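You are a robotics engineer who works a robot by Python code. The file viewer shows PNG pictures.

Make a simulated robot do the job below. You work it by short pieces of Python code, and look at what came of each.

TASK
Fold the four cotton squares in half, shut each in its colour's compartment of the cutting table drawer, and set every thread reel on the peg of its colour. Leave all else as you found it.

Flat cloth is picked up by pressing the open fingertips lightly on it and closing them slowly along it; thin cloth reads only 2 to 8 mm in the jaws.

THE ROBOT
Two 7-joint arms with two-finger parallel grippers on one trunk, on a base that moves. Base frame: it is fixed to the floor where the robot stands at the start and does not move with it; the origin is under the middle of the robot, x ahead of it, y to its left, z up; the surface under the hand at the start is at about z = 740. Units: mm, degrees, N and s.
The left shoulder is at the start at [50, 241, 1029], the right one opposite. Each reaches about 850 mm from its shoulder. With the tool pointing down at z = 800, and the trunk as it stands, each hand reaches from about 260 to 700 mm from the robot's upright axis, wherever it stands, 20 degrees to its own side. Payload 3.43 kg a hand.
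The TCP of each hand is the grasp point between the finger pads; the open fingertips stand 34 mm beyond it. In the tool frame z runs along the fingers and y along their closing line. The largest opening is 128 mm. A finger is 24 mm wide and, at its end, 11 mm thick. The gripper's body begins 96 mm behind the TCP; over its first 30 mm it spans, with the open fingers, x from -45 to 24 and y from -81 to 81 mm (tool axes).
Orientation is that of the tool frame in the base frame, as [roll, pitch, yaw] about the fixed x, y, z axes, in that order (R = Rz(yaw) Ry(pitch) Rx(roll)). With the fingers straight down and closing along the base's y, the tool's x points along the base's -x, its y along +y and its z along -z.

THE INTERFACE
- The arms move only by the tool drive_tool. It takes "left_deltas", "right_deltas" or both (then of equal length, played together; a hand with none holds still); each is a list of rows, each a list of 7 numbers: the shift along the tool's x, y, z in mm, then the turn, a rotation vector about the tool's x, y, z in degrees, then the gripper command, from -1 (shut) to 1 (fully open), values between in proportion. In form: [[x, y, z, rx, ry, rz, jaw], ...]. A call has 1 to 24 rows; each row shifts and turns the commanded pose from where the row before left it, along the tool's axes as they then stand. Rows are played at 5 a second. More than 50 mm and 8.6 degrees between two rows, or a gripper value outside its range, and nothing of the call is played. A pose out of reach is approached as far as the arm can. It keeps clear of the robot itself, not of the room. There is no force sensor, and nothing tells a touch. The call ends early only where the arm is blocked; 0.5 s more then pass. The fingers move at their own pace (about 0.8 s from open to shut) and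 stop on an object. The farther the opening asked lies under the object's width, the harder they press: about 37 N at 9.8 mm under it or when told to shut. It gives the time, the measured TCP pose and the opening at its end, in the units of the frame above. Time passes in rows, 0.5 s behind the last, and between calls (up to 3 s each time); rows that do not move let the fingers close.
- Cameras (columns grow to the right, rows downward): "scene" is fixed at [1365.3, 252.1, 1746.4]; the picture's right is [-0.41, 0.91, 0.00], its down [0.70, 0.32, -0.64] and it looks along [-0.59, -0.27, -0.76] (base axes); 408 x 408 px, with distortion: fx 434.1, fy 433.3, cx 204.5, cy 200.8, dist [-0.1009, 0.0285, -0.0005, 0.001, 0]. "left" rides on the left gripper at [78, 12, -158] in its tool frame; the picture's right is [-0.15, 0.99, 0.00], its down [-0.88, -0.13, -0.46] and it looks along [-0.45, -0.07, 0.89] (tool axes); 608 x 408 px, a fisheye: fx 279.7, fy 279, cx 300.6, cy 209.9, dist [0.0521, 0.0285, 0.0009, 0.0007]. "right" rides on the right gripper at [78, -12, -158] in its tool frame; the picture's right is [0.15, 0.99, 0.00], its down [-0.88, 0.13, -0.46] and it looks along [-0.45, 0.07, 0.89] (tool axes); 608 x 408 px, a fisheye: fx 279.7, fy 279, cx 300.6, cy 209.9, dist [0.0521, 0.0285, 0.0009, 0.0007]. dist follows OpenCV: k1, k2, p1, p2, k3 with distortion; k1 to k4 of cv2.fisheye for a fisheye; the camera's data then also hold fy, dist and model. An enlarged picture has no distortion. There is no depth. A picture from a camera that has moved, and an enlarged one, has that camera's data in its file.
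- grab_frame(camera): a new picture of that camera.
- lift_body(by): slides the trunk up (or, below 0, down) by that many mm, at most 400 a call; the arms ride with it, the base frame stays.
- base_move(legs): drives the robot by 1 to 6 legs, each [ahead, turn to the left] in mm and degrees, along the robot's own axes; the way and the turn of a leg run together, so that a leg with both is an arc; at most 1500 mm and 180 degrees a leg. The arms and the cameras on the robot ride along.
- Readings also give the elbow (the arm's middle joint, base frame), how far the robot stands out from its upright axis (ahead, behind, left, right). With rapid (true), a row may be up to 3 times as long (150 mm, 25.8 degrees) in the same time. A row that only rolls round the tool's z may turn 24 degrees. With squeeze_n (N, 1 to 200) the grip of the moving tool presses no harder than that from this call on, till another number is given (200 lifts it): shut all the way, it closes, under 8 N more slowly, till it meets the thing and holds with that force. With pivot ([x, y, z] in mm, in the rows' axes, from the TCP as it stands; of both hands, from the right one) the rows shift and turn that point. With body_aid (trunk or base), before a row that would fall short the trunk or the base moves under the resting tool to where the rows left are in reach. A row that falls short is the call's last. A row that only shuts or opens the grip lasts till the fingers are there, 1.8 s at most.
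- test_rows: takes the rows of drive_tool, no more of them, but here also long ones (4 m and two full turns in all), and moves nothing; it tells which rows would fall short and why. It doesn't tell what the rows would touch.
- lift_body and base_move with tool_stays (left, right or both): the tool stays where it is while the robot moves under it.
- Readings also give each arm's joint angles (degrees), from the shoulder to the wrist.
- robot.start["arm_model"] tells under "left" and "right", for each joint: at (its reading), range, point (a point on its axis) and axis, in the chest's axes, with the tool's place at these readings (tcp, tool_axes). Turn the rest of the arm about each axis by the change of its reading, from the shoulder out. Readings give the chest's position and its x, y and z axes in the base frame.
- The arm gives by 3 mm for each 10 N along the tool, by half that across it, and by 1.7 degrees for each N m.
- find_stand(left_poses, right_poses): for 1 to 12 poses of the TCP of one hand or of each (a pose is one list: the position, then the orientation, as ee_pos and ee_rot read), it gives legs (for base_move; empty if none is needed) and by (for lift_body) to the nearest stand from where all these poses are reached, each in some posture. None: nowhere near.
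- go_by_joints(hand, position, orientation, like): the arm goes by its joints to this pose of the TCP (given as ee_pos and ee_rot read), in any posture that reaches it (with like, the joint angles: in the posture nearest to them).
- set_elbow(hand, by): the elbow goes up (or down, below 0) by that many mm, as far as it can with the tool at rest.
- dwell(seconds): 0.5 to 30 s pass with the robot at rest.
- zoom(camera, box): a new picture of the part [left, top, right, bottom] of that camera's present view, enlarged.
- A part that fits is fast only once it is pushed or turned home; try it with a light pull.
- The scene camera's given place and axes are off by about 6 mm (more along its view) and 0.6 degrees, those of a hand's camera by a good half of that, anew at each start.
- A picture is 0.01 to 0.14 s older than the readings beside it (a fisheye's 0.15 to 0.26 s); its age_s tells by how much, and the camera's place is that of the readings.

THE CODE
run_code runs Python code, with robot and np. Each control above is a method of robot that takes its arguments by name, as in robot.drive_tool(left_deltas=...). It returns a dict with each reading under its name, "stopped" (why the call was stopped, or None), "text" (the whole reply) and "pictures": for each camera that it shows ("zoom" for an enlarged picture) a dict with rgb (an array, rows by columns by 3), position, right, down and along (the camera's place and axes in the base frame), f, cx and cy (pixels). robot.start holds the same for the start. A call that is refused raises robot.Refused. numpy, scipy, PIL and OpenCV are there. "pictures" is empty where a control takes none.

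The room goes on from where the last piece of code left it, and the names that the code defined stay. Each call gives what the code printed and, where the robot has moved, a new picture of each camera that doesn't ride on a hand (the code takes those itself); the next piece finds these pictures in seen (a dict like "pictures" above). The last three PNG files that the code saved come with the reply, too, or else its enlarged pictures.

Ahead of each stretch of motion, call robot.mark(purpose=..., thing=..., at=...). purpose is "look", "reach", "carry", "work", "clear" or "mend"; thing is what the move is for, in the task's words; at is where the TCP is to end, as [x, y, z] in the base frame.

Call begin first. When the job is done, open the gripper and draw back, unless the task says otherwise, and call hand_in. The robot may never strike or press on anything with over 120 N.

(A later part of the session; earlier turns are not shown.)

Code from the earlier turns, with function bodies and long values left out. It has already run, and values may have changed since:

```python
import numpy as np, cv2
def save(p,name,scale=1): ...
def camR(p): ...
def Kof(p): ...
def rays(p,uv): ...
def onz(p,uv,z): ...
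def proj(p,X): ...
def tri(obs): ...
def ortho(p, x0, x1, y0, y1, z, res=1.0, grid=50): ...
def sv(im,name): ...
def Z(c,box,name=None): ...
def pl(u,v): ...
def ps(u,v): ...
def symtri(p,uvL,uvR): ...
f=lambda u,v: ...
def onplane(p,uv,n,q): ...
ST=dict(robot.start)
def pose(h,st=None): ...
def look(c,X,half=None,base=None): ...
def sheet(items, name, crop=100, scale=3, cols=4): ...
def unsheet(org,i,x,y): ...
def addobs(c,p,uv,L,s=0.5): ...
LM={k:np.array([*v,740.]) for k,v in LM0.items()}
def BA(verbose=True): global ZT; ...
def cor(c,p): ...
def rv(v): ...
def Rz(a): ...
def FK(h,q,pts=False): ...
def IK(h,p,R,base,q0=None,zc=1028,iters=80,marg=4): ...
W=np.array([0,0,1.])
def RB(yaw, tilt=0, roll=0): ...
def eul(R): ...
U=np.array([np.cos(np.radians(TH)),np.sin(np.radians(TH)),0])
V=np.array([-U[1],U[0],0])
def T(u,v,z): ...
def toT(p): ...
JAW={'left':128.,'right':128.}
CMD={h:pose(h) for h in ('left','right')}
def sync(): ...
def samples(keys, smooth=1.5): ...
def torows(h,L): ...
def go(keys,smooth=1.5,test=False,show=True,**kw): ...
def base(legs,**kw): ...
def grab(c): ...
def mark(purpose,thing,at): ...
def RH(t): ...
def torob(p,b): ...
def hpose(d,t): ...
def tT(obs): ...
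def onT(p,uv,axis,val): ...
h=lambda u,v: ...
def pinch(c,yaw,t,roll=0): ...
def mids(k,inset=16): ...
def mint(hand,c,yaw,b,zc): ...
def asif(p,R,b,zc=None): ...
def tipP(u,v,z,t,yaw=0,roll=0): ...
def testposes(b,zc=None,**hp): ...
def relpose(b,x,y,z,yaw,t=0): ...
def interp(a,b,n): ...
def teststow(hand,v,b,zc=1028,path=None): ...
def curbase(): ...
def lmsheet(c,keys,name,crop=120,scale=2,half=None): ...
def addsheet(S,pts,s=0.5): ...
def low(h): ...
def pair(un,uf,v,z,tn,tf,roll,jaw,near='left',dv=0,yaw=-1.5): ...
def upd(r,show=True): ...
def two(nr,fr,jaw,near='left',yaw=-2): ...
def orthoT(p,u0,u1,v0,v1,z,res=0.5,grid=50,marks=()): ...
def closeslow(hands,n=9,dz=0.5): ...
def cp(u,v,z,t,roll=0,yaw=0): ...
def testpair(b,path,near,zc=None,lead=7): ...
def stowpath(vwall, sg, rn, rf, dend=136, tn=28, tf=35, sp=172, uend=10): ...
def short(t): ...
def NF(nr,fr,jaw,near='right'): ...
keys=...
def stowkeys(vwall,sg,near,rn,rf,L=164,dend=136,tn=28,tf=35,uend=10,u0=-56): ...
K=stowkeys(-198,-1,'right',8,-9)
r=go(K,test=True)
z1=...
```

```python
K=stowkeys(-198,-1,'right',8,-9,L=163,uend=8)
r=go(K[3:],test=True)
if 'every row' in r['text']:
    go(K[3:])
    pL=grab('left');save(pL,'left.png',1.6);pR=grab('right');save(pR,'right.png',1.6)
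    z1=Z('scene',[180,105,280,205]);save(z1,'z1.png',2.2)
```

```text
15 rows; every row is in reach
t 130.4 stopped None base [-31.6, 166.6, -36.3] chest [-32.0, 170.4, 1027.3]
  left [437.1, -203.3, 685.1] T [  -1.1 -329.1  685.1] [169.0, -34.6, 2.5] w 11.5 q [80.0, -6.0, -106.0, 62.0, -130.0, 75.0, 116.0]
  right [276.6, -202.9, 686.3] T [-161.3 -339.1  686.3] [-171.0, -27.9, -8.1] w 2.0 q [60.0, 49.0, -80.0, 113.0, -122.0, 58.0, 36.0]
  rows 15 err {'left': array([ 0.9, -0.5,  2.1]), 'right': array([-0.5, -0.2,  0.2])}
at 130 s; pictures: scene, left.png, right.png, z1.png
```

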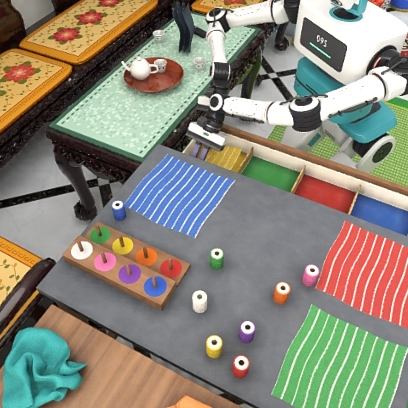

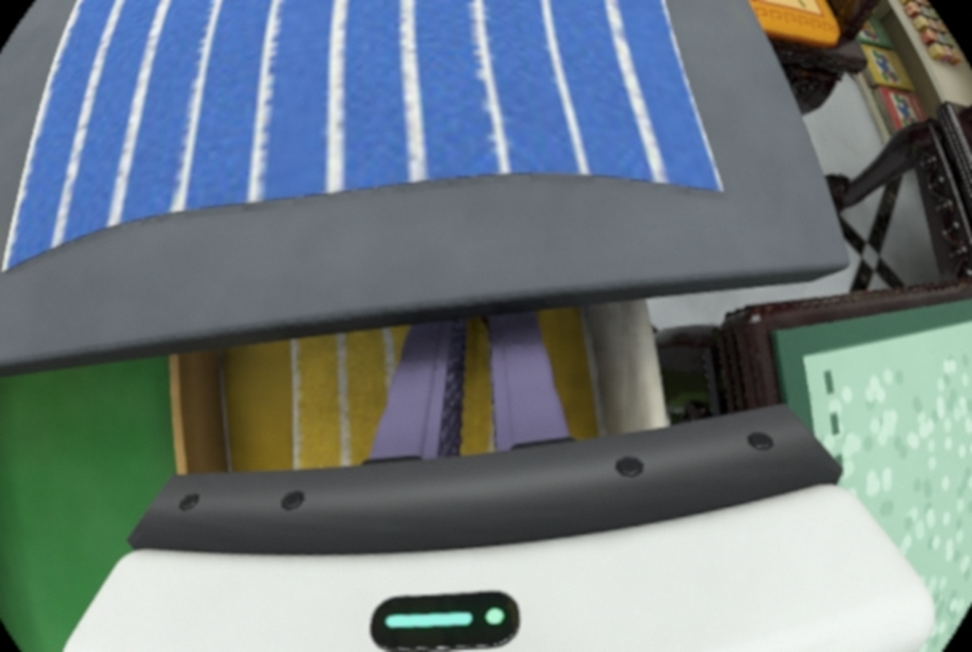

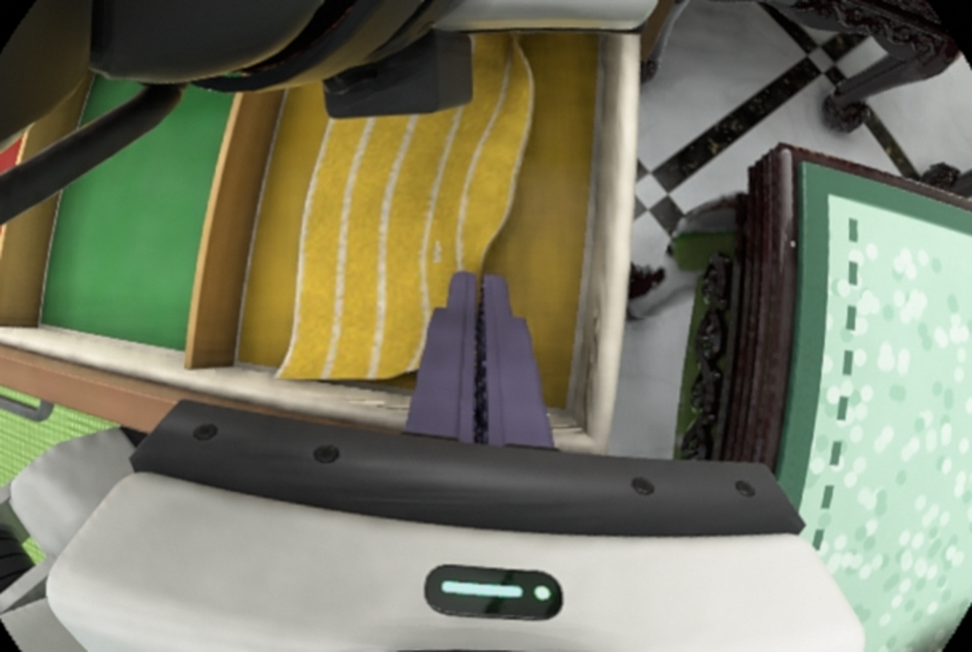

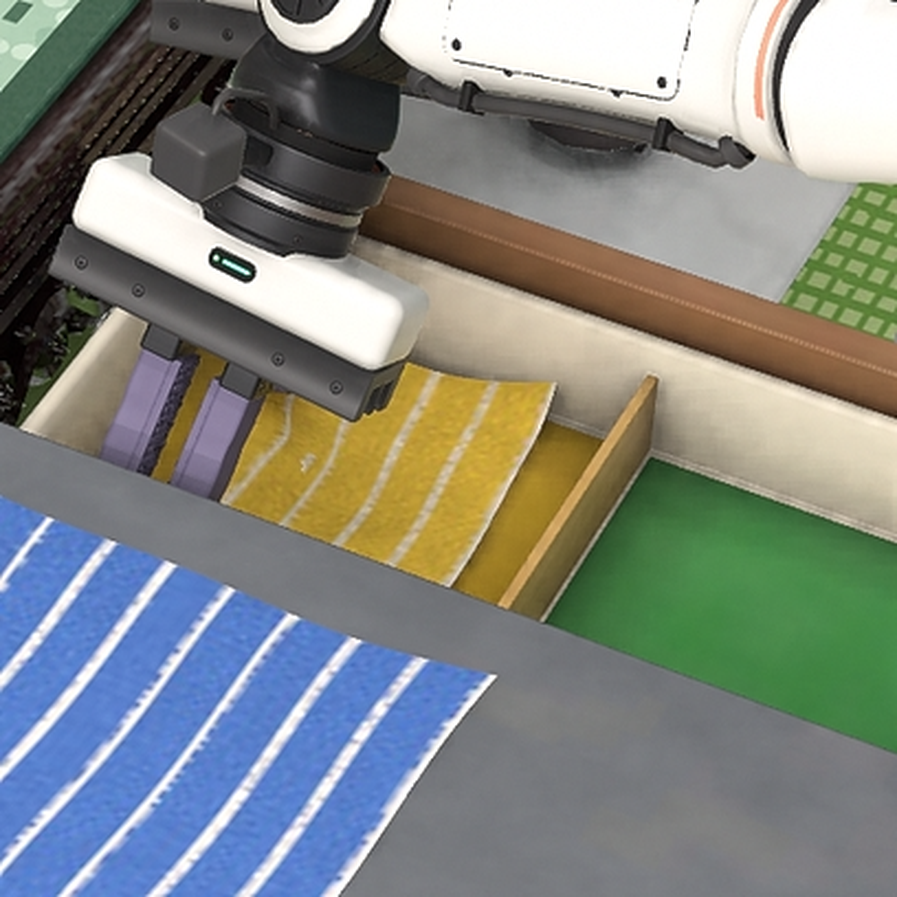

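```python
def release(near,sg,jn=24,jf=26,fn=9,ff=16):
    far='left' if near=='right' else 'right'
    (pn,Rn),(pf,Rf)=CMD[near],CMD[far]
    return [{near:(pn,Rn,jn),far:(pf,Rf,jf),'t':0.4},{near:(pn+V*sg*fn+W,Rn,jn),far:(pf+V*sg*ff,Rf,jf),'v':45},
            {near:(pn+V*sg*fn-Rn[:,2]*45+U*8,Rn,jn),far:(pf+V*sg*ff-Rf[:,2]*45-U*2,Rf,jf),'v':90}]
K2=release('right',-1,jf=30)
K2.append(dict(right=(*cp(-190,-325,745,30,6,0),36),left=(*cp(-45,-290,775,32,-8,0),40),v=140))
r=go(K2,test=True,smooth=1)
if 'every row' in r['text']:
    mark('clear','folded yellow cotton square',K2[-1]['left'][0])
    go(K2,smooth=1)
    pL=grab('left');save(pL,'left.png',1.6);pR=grab('right');save(pR,'right.png',1.6)
    z1=Z('scene',[180,105,280,205]);save(z1,'z1.png',2.2)
```

```text
12 rows; every row is in reach
t 134.1 stopped None base [-31.6, 166.6, -36.3] chest [-32.0, 170.4, 1027.3]
  left [389.1, -156.2, 811.1] T [ -52.1 -285.2  811.1] [170.5, -31.7, 1.4] w 42.4 q [92.0, 3.0, -96.0, 87.0, -120.0, 93.0, 120.0]
  right [240.2, -189.9, 779.8] T [-198.5 -328.5  779.8] [-173.2, -29.8, -7.2] w 39.1 q [67.0, 56.0, -74.0, 129.0, -117.0, 69.0, 42.0]
  rows 12 err {'left': array([ 1.2, -0.1,  1.5]), 'right': array([-1.4,  0.2, -0.2])}
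at 134 s; pictures: scene, left.png, right.png, z1.png
```

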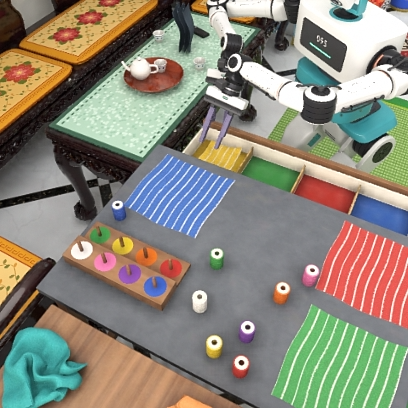

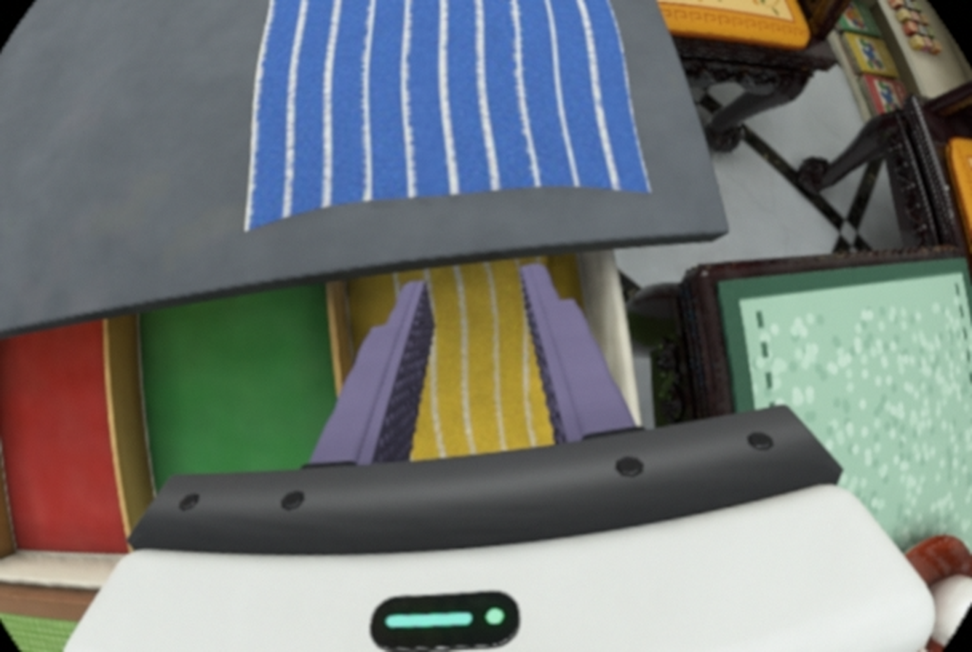

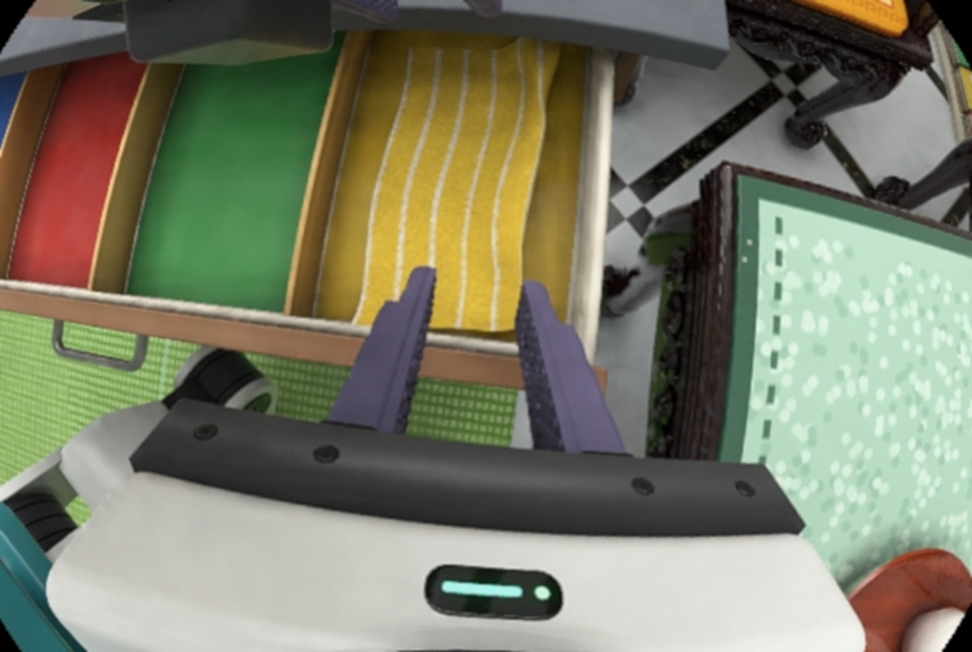

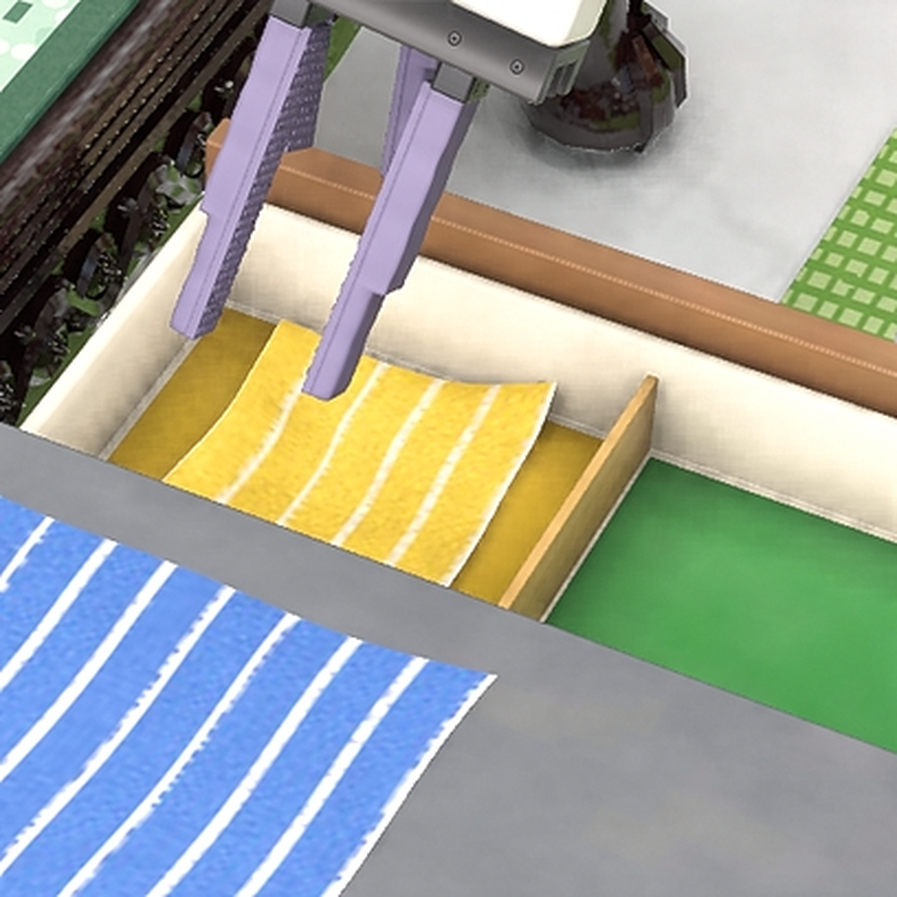

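```python
za=Z('right',[235,10,365,110],'za.png');zb=Z('right',[200,10,400,220],'zb.png')
sv(orthoT(cor('right',zb),-220,120,-420,-170,642),'o1.png')
```

```text
at 134 s; pictures: za.png, zb.png, o1.png
```

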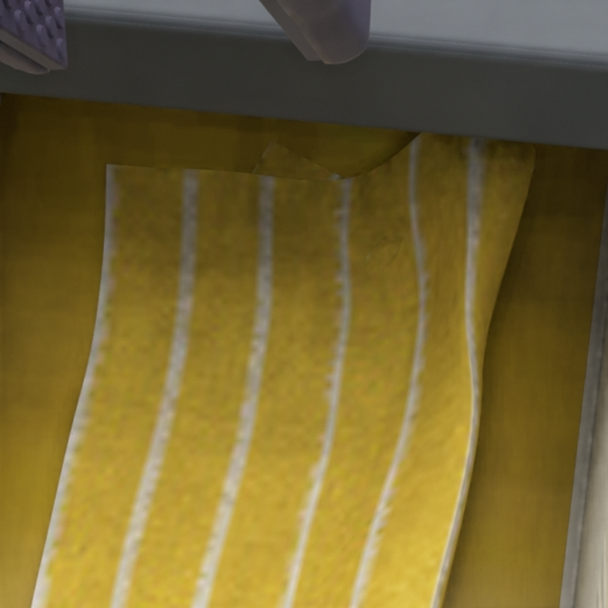

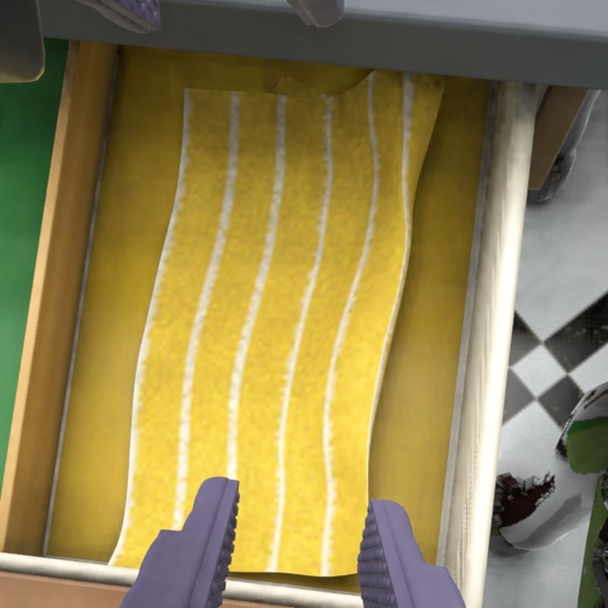

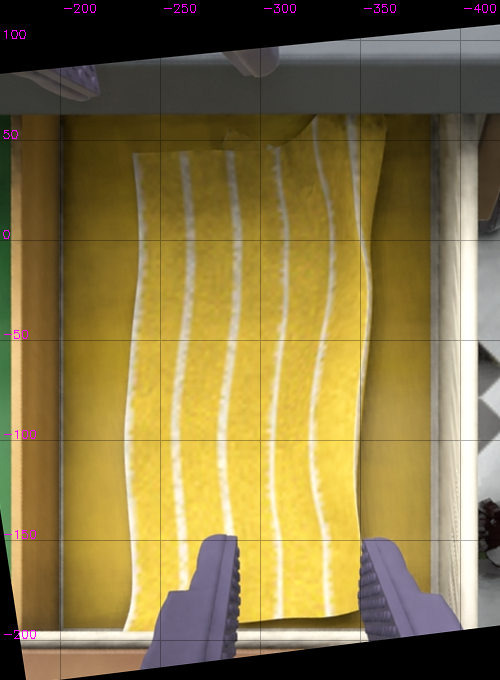

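```python
keys=[dict(left=(*cp(-35,-305,700,35,0,0),4),v=130),dict(left=(*cp(4,-305,654,37,0,0),0),v=90),dict(left=(*cp(6,-305,640,37,0,0),0),v=40),dict(left=(None,None,0),t=0.2),
      dict(left=(*cp(6,-340,640,37,0,0),0),v=40),dict(left=(None,None,0),t=0.2),dict(left=(*cp(-3,-340,662,37,0,0),0),v=70),dict(left=(*cp(-40,-325,725,35,0,0),20),v=120),dict(left=(*cp(-30,-280,790,32,0,0),40),v=140)]
r=go(keys,test=True,smooth=1)
if 'every row' in r['text']:
    mark('mend','folded yellow cotton square',keys[4]['left'][0])
    go(keys[:6],smooth=1);print(low('left'))
    go(keys[6:],smooth=1)
    pR=grab('right')
    za=Z('right',[235,10,365,110],'za.png');zb=Z('right',[200,10,400,220],'zb.png')
    sv(orthoT(cor('right',zb),-220,120,-420,-170,642),'o1.png')
```

```text
24 rows; left hand would fall short: row 20, 21, 22, 23, 24 (row 20: the arm would meet the other arm; short by 15.0 mm and 0.0 degrees; another posture of the arm reaches the last pose; with body_aid the robot looks for a place from which the rows are in reach)
at 134 s; pictures: scene
```

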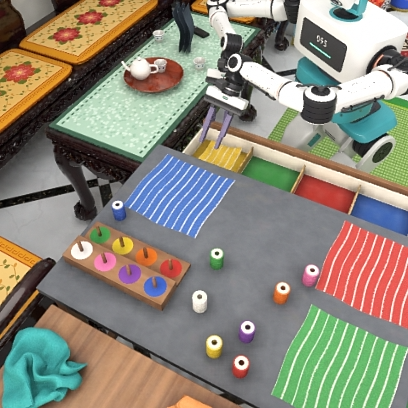

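```python
keys=keys[:6]+[dict(left=(*cp(-2,-338,662,37,-3,0),0),v=70),dict(left=(*cp(-32,-305,725,34,-7,0),20),v=120),dict(left=(*cp(-25,-265,790,30,-8,0),40),v=140)]
r=go(keys,test=True,smooth=1)
if 'every row' in r['text']:
    mark('mend','folded yellow cotton square',keys[4]['left'][0])
    go(keys[:6],smooth=1);print(low('left'))
    go(keys[6:],smooth=1)
    pR=grab('right')
    za=Z('right',[235,10,365,110],'za.png');zb=Z('right',[200,10,400,220],'zb.png')
    sv(orthoT(cor('right',zb),-220,120,-420,-170,642),'o1.png')
```

```text
24 rows; every row is in reach
t 137.4 stopped None base [-31.6, 166.6, -36.3] chest [-32.1, 170.4, 1027.3]
  left [432.9, -214.1, 674.5] T [  -4.6 -340.1  674.5] [-179.8, -36.9, -3.7] w 0.3 q [77.0, -17.0, -107.0, 44.0, -127.0, 78.0, 105.0]
  right [240.3, -190.0, 779.9] T [-198.4 -328.6  779.9] [-173.2, -29.8, -7.2] w 35.9 q [67.0, 56.0, -74.0, 129.0, -117.0, 69.0, 42.0]
  rows 16 err {'left': array([ 0.6, -0.2,  0.4])}
640.4060546665796
t 139.6 stopped None base [-31.6, 166.6, -36.3] chest [-31.5, 170.4, 1028.4]
  left [411.6, -131.5, 826.9] T [ -31.3 -259.1  826.9] [170.7, -29.8, 0.6] w 39.4 q [94.0, 10.0, -95.0, 92.0, -116.0, 92.0, 117.0]
  right [240.3, -189.9, 780.0] T [-198.4 -328.5  780. ] [-173.2, -29.8, -7.2] w 35.9 q [67.0, 56.0, -74.0, 129.0, -117.0, 68.0, 42.0]
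  rows 9 err {'left': array([0.8, 1. , 2. ])}
at 140 s; pictures: scene, za.png, zb.png, o1.png
```

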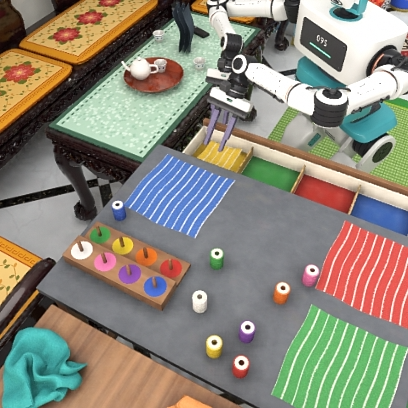

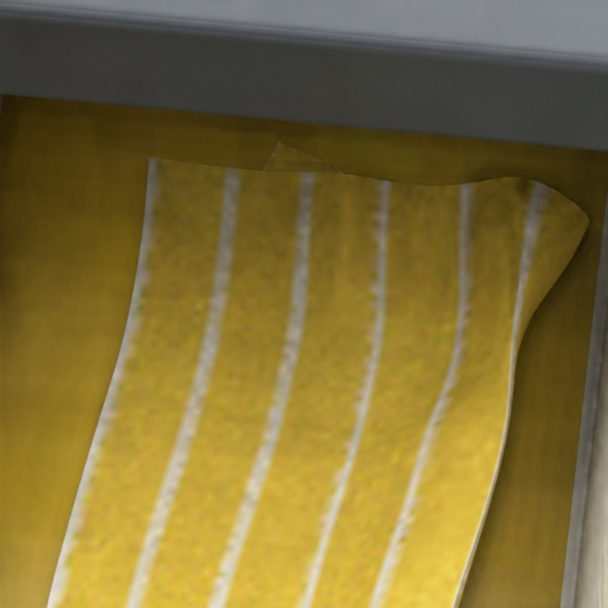

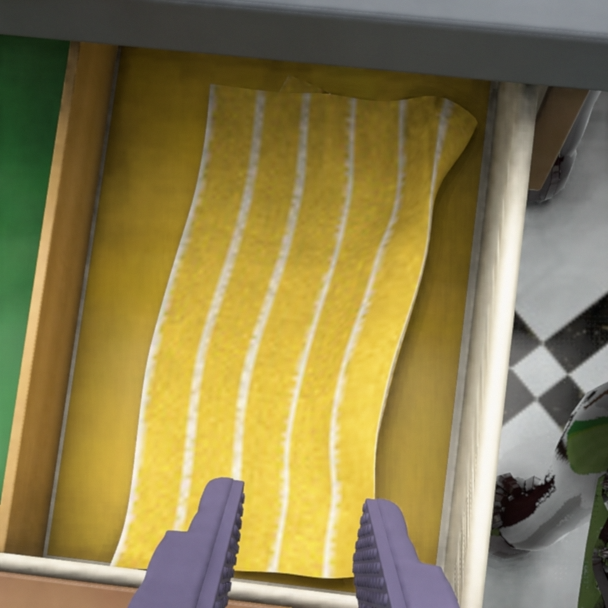

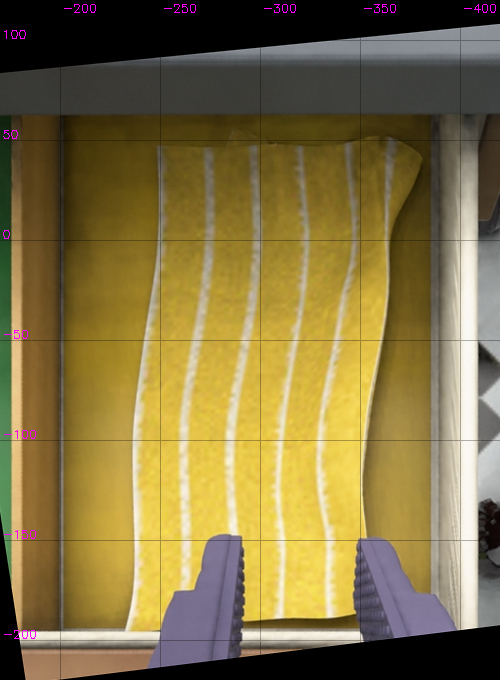

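```python
keys=[dict(left=(*cp(-30,-285,705,35,-3,0),4),v=140),dict(left=(*cp(6,-300,652,37,0,0),0),v=90),dict(left=(*cp(9,-300,636.5,37,0,0),0),v=40),dict(left=(None,None,0),t=0.2),
      dict(left=(*cp(9,-324,636.5,37,0,0),0),v=40),dict(left=(None,None,0),t=0.2),dict(left=(*cp(0,-324,660,37,-3,0),0),v=70),dict(left=(*cp(-32,-300,725,34,-7,0),20),v=120),dict(left=(*cp(-10,-245,800,30,-8,0),40),v=140)]
r=go(keys,test=True,smooth=1)
if 'every row' in r['text']:
    mark('mend','folded yellow cotton square',keys[4]['left'][0])
    go(keys[:6],smooth=1);print(low('left'))
    go(keys[6:],smooth=1)
    pR=grab('right')
    za=Z('right',[235,10,365,110],'za.png');zb=Z('right',[200,10,400,220],'zb.png')
    sv(orthoT(cor('right',zb),-220,120,-420,-170,640),'o1.png')
```

```text
24 rows; every row is in reach
t 142.7 stopped None base [-31.6, 166.6, -36.3] chest [-31.7, 170.5, 1028.4]
  left [439.2, -197.8, 673.7] T [   0.6 -323.4  673.7] [-179.9, -37.4, -3.8] w 0.0 q [78.0, -13.0, -108.0, 51.0, -128.0, 80.0, 108.0]
  right [240.2, -189.7, 780.2] T [-198.5 -328.3  780.2] [-173.2, -29.8, -7.2] w 35.9 q [67.0, 56.0, -74.0, 129.0, -117.0, 69.0, 42.0]
  rows 15 err {'left': array([2.9, 0.4, 3.1])}
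639.705121883698
t 145.1 stopped None base [-31.6, 166.6, -36.3] chest [-31.7, 169.0, 1029.6]
  left [428.7, -112.5, 836.2] T [ -15.4 -239.   836.2] [170.9, -29.7, 0.7] w 40.3 q [95.0, 14.0, -94.0, 95.0, -116.0, 92.0, 116.0]
  right [240.3, -189.9, 780.0] T [-198.4 -328.5  780. ] [-173.2, -29.8, -7.2] w 35.9 q [67.0, 56.0, -74.0, 129.0, -117.0, 68.0, 42.0]
  rows 10 err {'left': array([1.7, 1. , 1.3])}
at 145 s; pictures: scene, za.png, zb.png, o1.png
```

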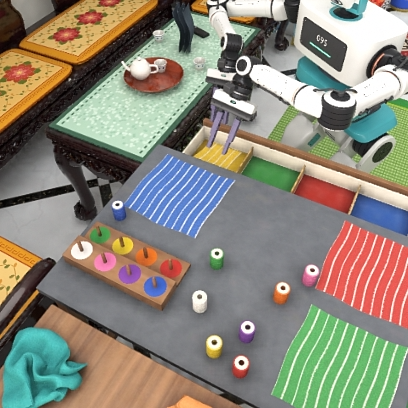

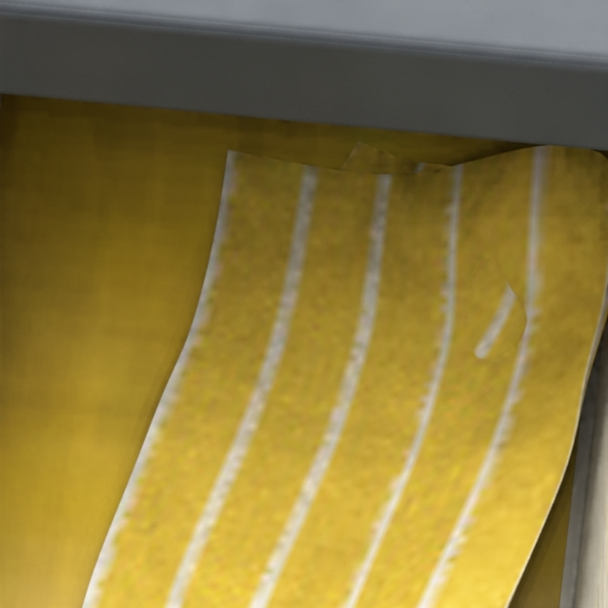

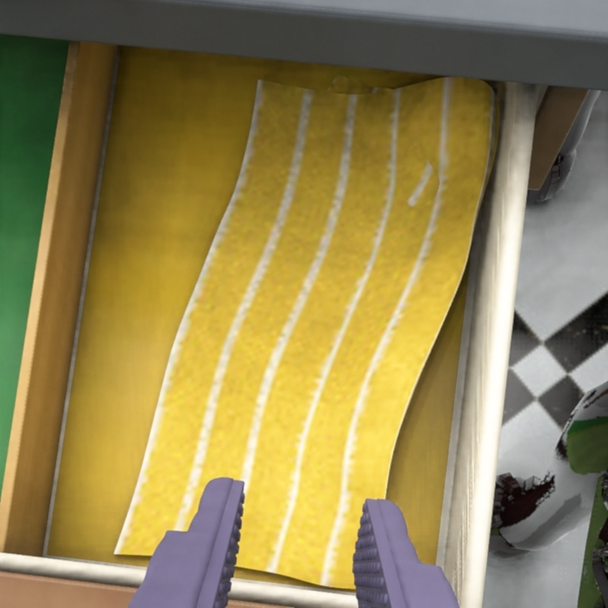

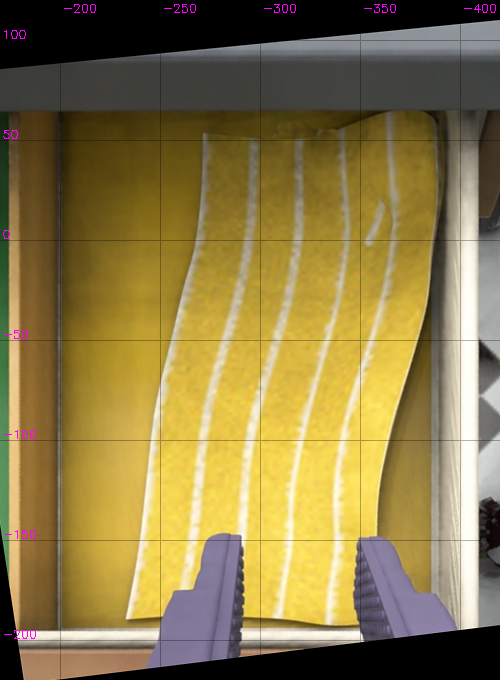

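```python
pS=grab('scene');zs=Z('scene',[115,145,245,245])
sv(orthoT(cor('scene',zs),0,330,-450,-120,739,0.4,50),'o1.png')
print([ (k,toT(LM[k])) for k in('bNL','bNR','bFL','bFR')])
def testgen(b,path,zc=None,lead=8,up=60):
    L={}
    for h in ('left','right'):
        ps=[asif(*k[h][:2],b,zc) for k in path]
        u_=(CMD[h][0]+W*up,CMD[h][1]);L[h]=[u_]+interp(u_,ps[0],lead)
        m=max(1,(23-lead)//max(1,len(ps)-1))
        for a,c in zip(ps[:-1],ps[1:]): L[h]+=interp(a,c,m)
    return short(robot.test_rows(**{h+'_deltas':torows(h,[(p,R,0) for p,R in L[h]]) for h in L})['text'])
for b in ((30,143,-12),(30,143,-17),(45,140,-15),(60,130,-15)):
    print(b,testgen(b,[NF((158,-193,z,31,0,-91),(154,-367,z,29,0,-91),44,'left') for z in (820,738,870)]))
for b in ((-33,140,29),(-33,130,31)):
    print(b,testgen(b,stowkeys(198,1,'left',-8,9,L=170,uend=12)))
```

```text
[('bNL', array([  31.9, -159.6,  738.8])), ('bNR', array([  28.2, -409.5,  738.6])), ('bFL', array([ 285.2, -165.8,  738.8])), ('bFR', array([ 281.1, -415.6,  738.7]))]
(30, 143, -12) ok
(30, 143, -17) ok
(45, 140, -15) ok
(60, 130, -15) ok
(-33, 140, 29) ok
(-33, 130, 31) ok
at 145 s; pictures: scene, o1.png
```

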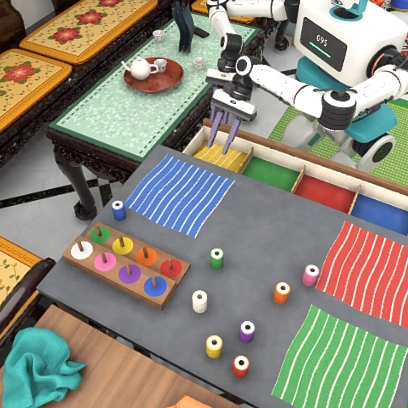

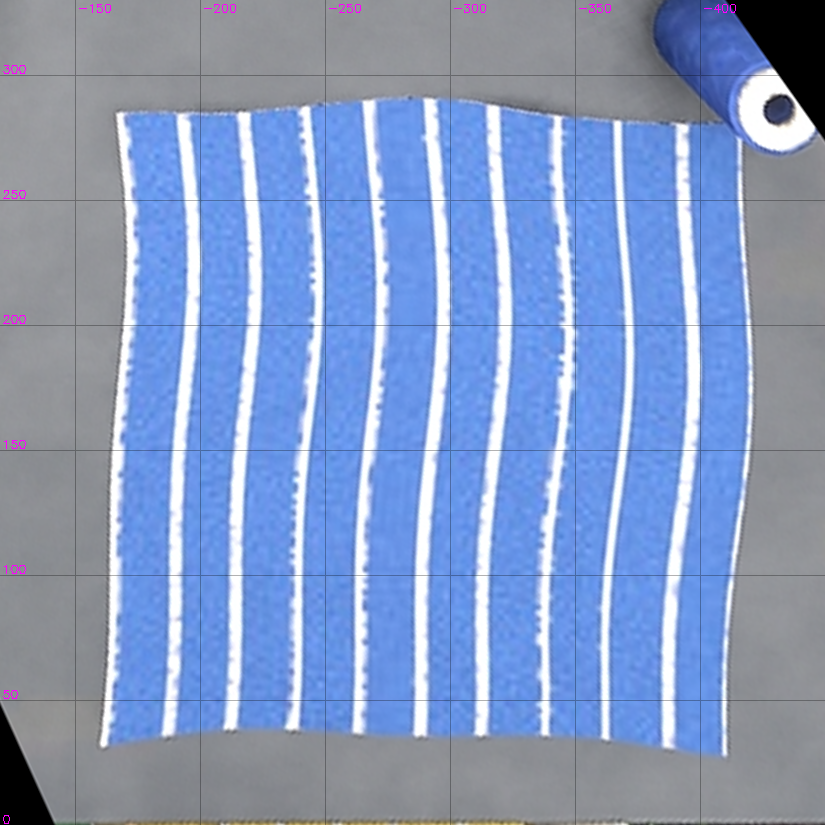

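```python
BP=(29,141,-15)
hv=NF((140,-190,815,31,0,-91),(137,-362,815,29,0,-91),44,'left')
Hl=asif(*hv['left'][:2],BP);Hr=asif(*hv['right'][:2],BP)
ml=interp(CMD['left'],Hl,2)[0];mr=interp(CMD['right'],Hr,2)[0]
keys=[dict(left=(ml[0]+[25,15,15],ml[1],44),right=(mr[0]+[-25,-35,25],mr[1],44)),dict(left=(*Hl,44),right=(*Hr,44))]
r=go(keys,test=True)
if 'every row' in r['text']:
    mark('reach','blue cotton square',cp(156,-368,740,29,0,-91)[0])
    go(keys,show=False);base([[66,21]])
    pL=grab('left');save(pL,'left.png',1.3);pR=grab('right');save(pR,'right.png',1.3)
    sv(np.hstack([orthoT(p,0,330,-450,-120,739,0.6,50,[(160,-195),(156.5,-368)]) for p in (pL,pR)]),'o1.png')
```

```text
16 rows; every row is in reach
t 150.5 stopped None base [31.3, 143.1, -15.5] chest [26.1, 142.5, 1031.5]
  left [584.9, -71.3, 850.9] T [ 137.7 -187.7  850.9] [-179.9, -30.8, -95.5] w 43.1 q [89.0, 10.0, -83.0, 58.0, -78.0, 69.0, -34.0]
  right [567.9, -244.5, 850.8] T [ 132.1 -361.7  850.8] [179.9, -29.0, -95.4] w 43.1 q [90.0, 12.0, -84.0, 50.0, -120.0, 108.0, 113.0]
at 151 s; pictures: scene, left.png, right.png, o1.png
```

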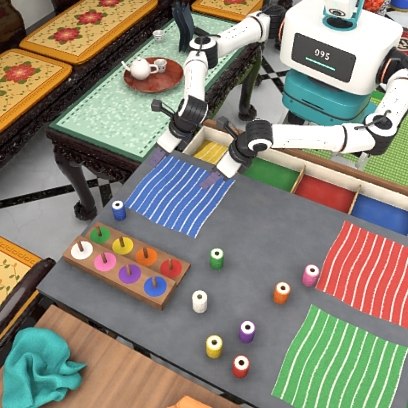

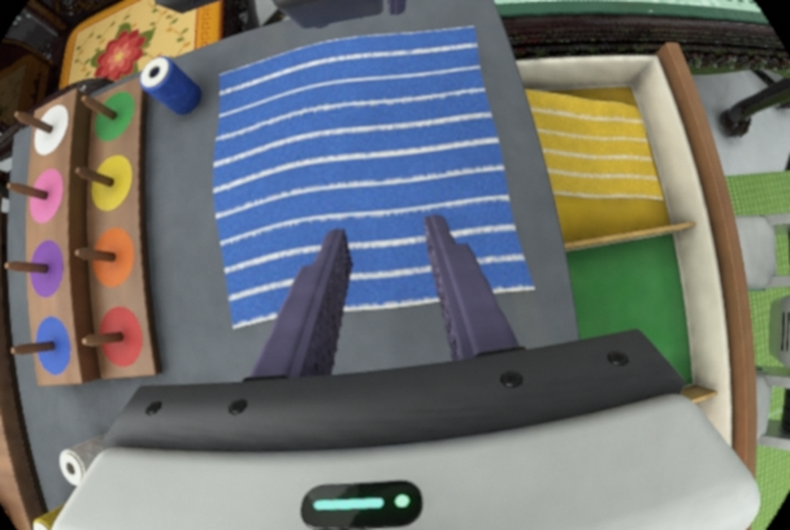

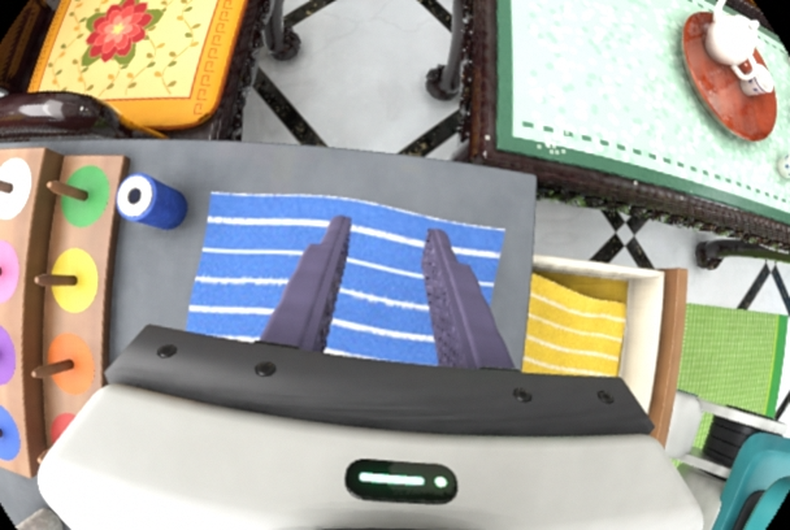

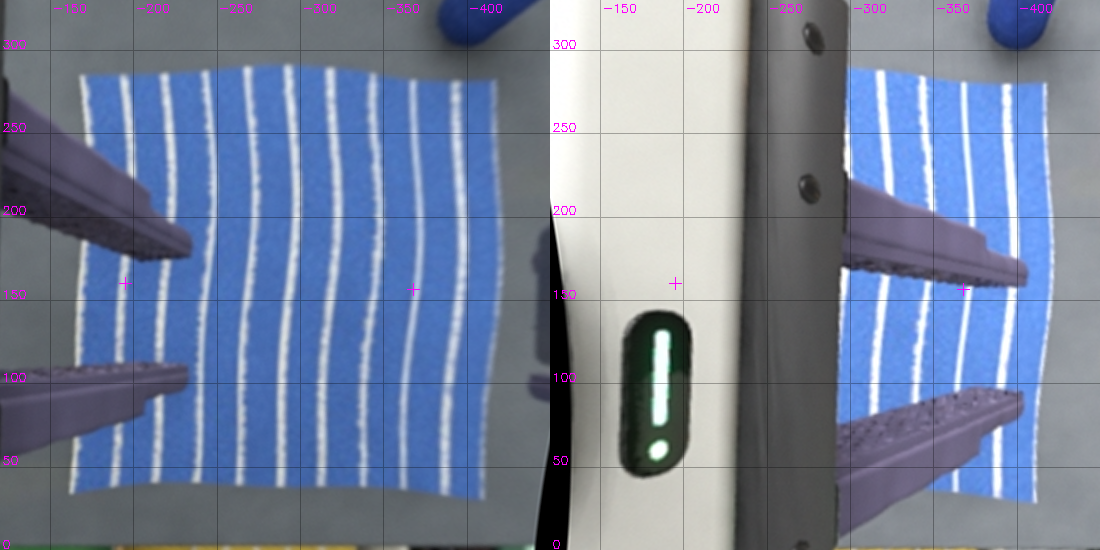

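```python
def pinch2(nr,fr,near,w=46,zc=738.0,dt=4.5):
    # nr, fr: (u,v,tilt,yaw); the tilt grows by dt while the fingers close
    def k(z,j,d): return NF((nr[0],nr[1],z,nr[2]-d,0,nr[3]),(fr[0],fr[1],z,fr[2]-d,0,fr[3]),j,near)
    down=[dict(**k(750,w,dt),v=120),dict(**k(zc,w,dt),v=35)]
    shut=[dict(**k(zc,0,0.6),t=1.5),dict(**k(zc,0,0),t=0.2)]
    return down,shut
down,shut=pinch2((160,-194,31,-91),(156.5,-368,29,-91),'left')
r=go(down+shut,test=True,smooth=1)
if 'every row' in r['text']:
    go(down,smooth=1);print(low('left'),low('right'))
    mark('work','blue cotton square',shut[-1]['right'][0])
    go(shut,smooth=0.2);print(low('left'),low('right'))
    pL=grab('left');save(pL,'left.png',1.6);pR=grab('right');save(pR,'right.png',1.6)
    z1=Z('scene',[115,135,245,255]);save(z1,'z1.png',2.2)
```

```text
15 rows; every row is in reach
t 151.9 stopped None base [31.4, 143.0, -15.5] chest [25.0, 142.3, 1030.3]
  left [606.0, -73.5, 776.3] T [ 158.9 -188.5  776.3] [179.9, -26.6, -94.8] w 44.9 q [84.0, 2.0, -86.0, 44.0, -79.0, 68.0, -42.0]
  right [591.3, -248.5, 776.6] T [ 155.7 -364.1  776.6] [-179.9, -24.6, -94.8] w 45.8 q [84.0, 7.0, -85.0, 36.0, -120.0, 96.0, 108.0]
  rows 6 err {'left': array([-1.1,  0.7,  2.7]), 'right': array([-0.9,  0.3,  2.9])}
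740.7495727410464 740.89879026615
t 154.1 stopped None base [31.5, 143.0, -15.5] chest [25.1, 142.2, 1030.0]
  left [607.4, -70.8, 776.7] T [ 160.2 -185.7  776.7] [-179.7, -31.4, -94.6] w 0.5 q [82.0, 6.0, -84.0, 49.0, -79.0, 64.0, -42.0]
  right [593.2, -245.0, 776.7] T [ 157.4 -360.5  776.7] [-179.6, -29.1, -94.7] w 6.9 q [84.0, 5.0, -87.0, 36.0, -123.0, 97.0, 110.0]
  rows 9 err {'left': array([0.1, 0.6, 3.6]), 'right': array([0.8, 1. , 3.4])}
741.688059935419 741.3996115111565
at 154 s; pictures: scene, left.png, right.png, z1.png
```

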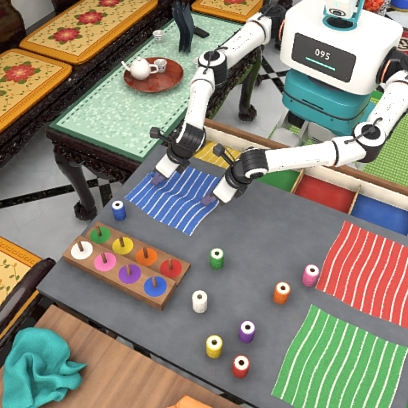

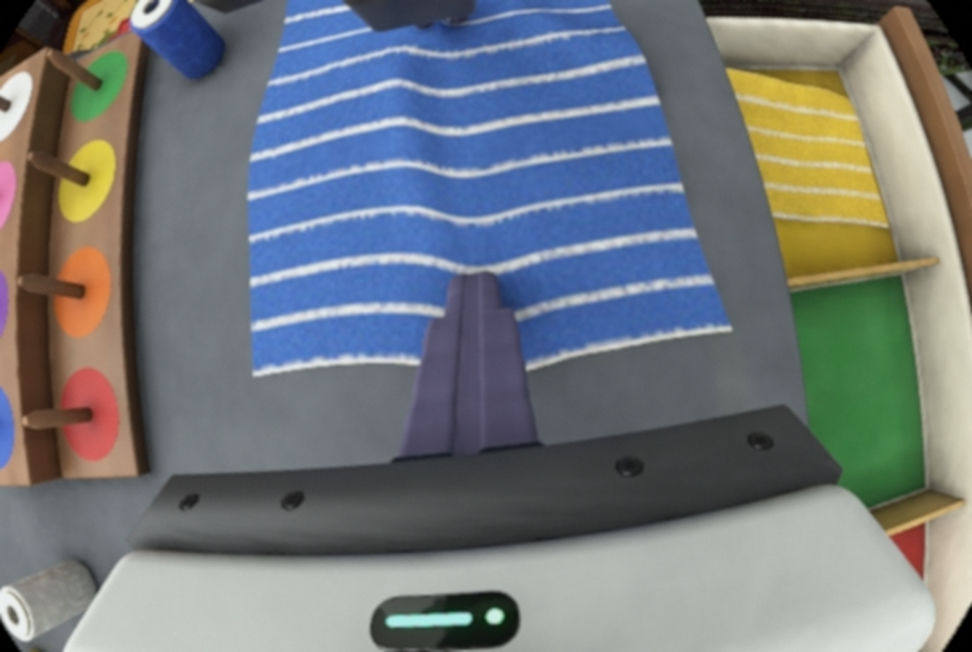

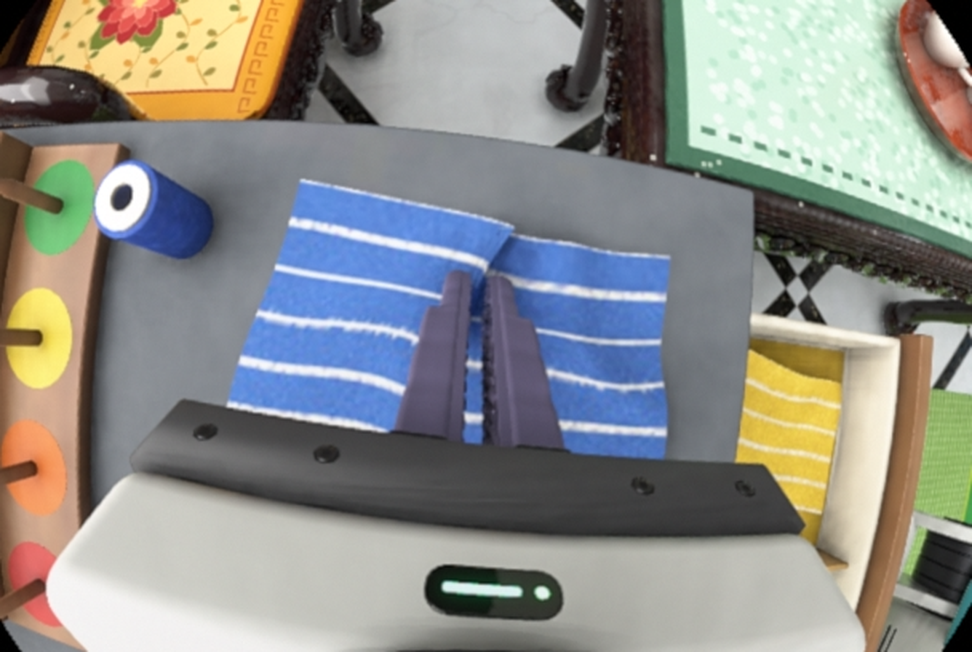

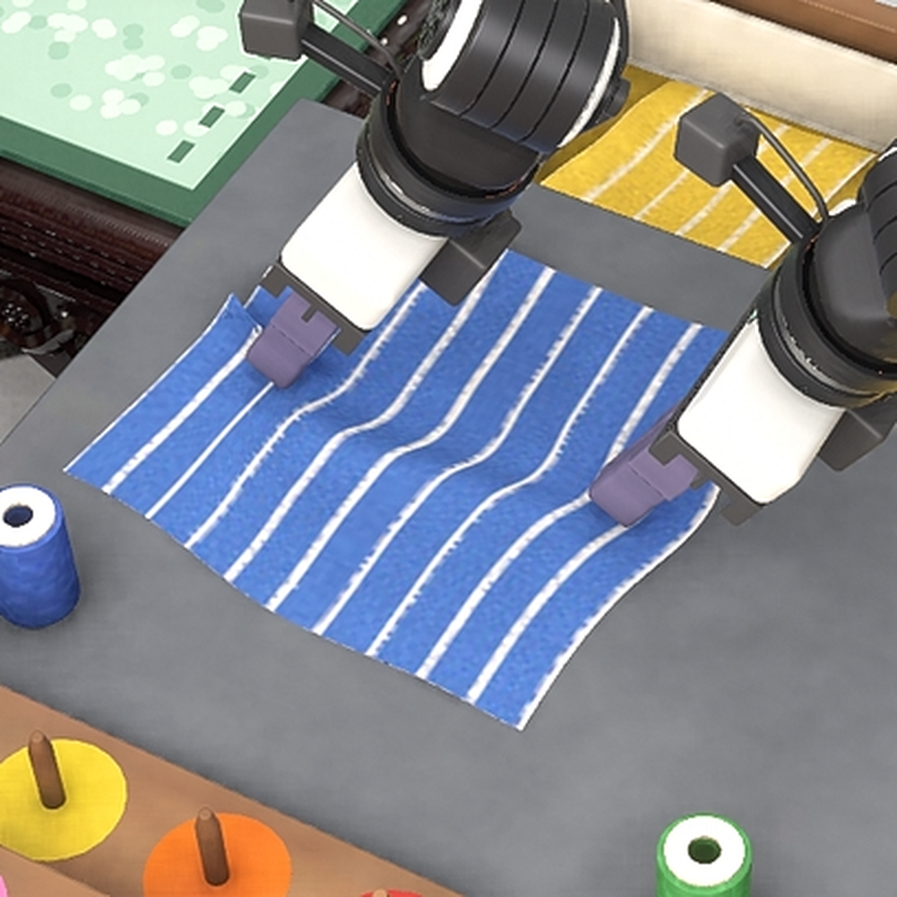

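```python
za=Z('right',[240,120,360,280]);save(za,'za.png',1.3);zb=Z('scene',[140,160,190,205]);save(zb,'zb.png',2)
print(ST['right_gripper_width'])
sv(np.hstack([orthoT(p,0,330,-450,-120,739,0.6,50,[(160,-195),(156.5,-368)]) for p in (pL,cor('scene',z1))]),'o1.png')
```

```text
6.9
at 154 s; pictures: za.png, zb.png, o1.png
```

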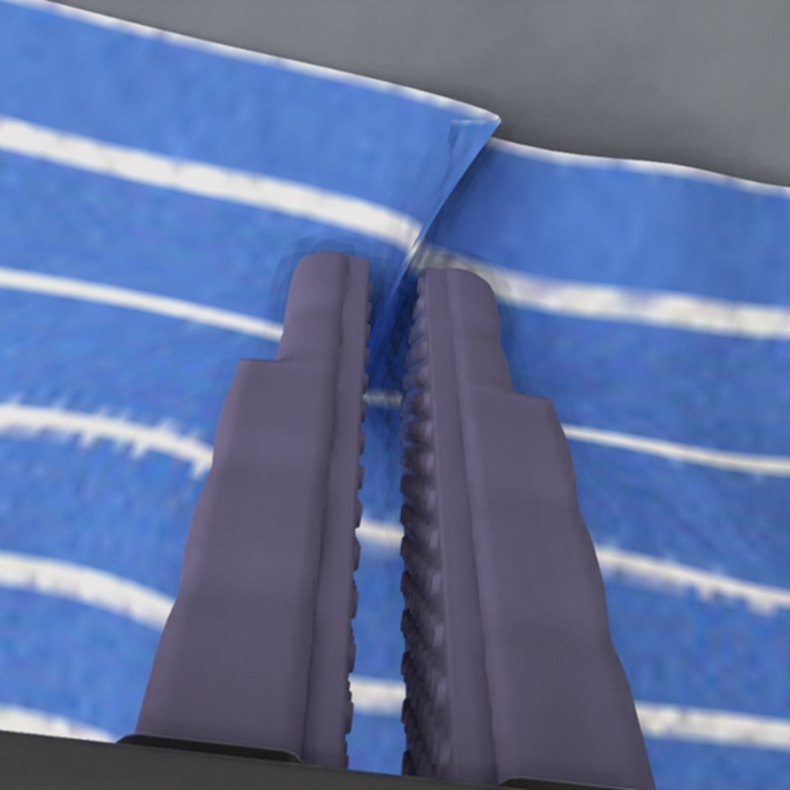

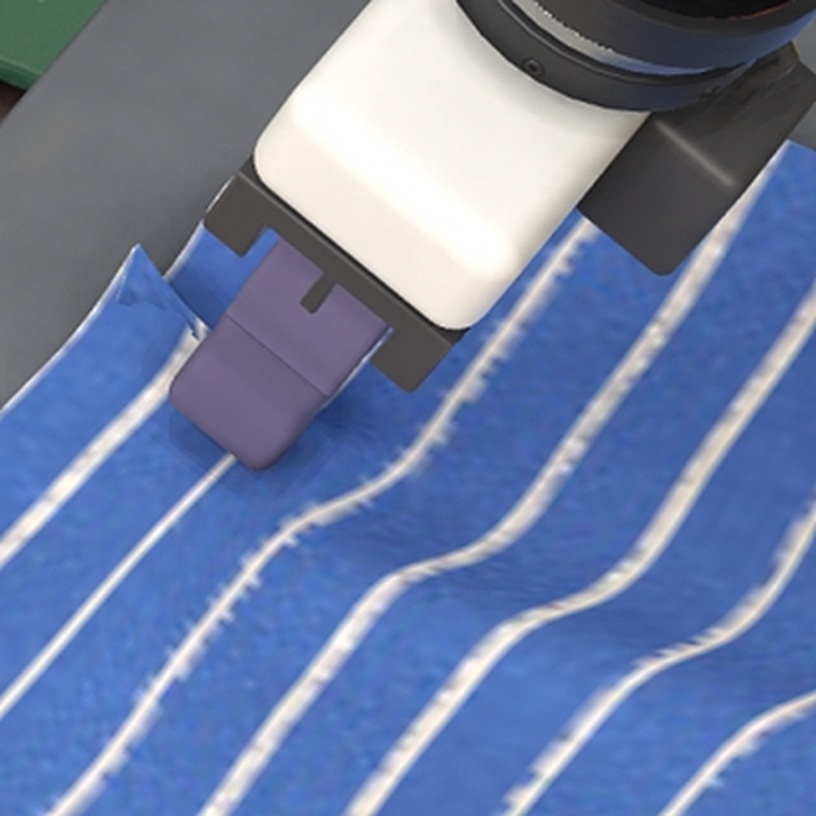

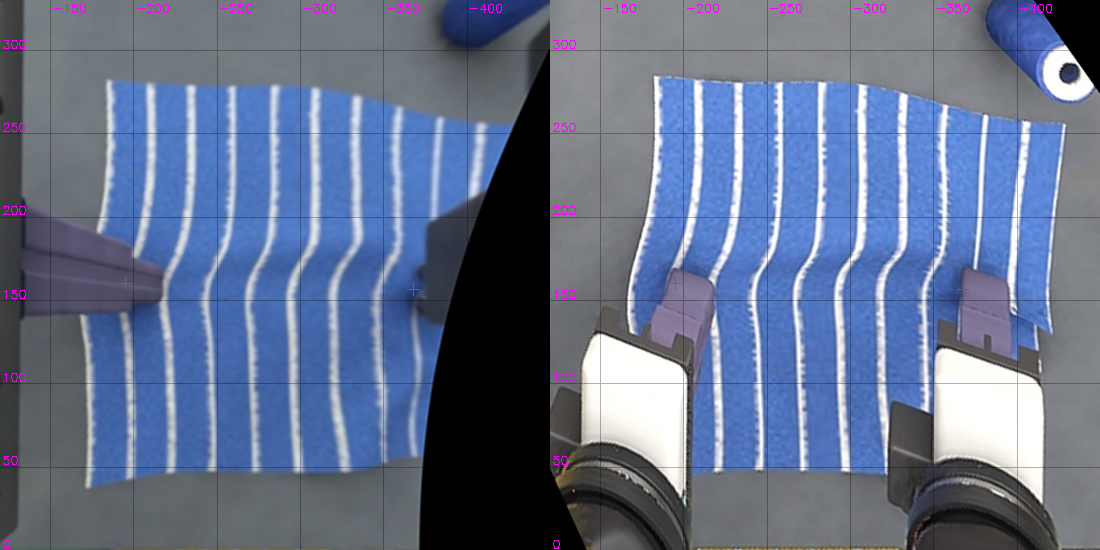

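```python
mark('mend','blue cotton square',cp(160,-182,750,20,0,-91)[0])
kw={h+'_deltas':torows(h,[(*CMD[h],w) for w in (16,32,46)]) for h in('left','right')}
r=robot.drive_tool(**kw);upd(r,False);JAW['left']=JAW['right']=46
keys=[dict(**NF((160,-193,752,30,0,-91),(156.5,-368,752,28,0,-91),46,'left'),v=80),dict(**NF((160,-182,762,22,0,-91),(156.5,-368,765,22,0,-91),42,'left'),v=80)]
r=go(keys+[NF((160,-182,738,21,0,-91),(156.5,-368,738,22,0,-91),42,'left')],test=True,smooth=1)
go(keys,smooth=1)
pL=grab('left');pR=grab('right');z1=Z('scene',[115,135,245,255]);save(z1,'z1.png',2.2)
sv(np.hstack([orthoT(p,0,330,-450,-120,739,0.6,50,[(160,-182),(156.5,-368)]) for p in (pL,pR)]),'o1.png')
```

```text
4 rows; every row is in reach
t 157.7 stopped None base [31.5, 143.0, -15.5] chest [25.9, 141.5, 1029.9]
  left [609.4, -63.2, 796.8] T [ 161.7 -178.   796.8] [179.9, -22.3, -94.9] w 42.2 q [87.0, 1.0, -87.0, 42.0, -80.0, 73.0, -41.0]
  right [591.5, -249.8, 800.7] T [ 156.  -365.4  800.7] [-179.9, -22.1, -94.7] w 41.8 q [87.0, 8.0, -83.0, 37.0, -118.0, 98.0, 106.0]
  rows 3 err {'left': array([ 1.7,  1.8, -1. ]), 'right': array([-0.5,  0.6, -0.1])}
at 158 s; pictures: scene, z1.png, o1.png
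```

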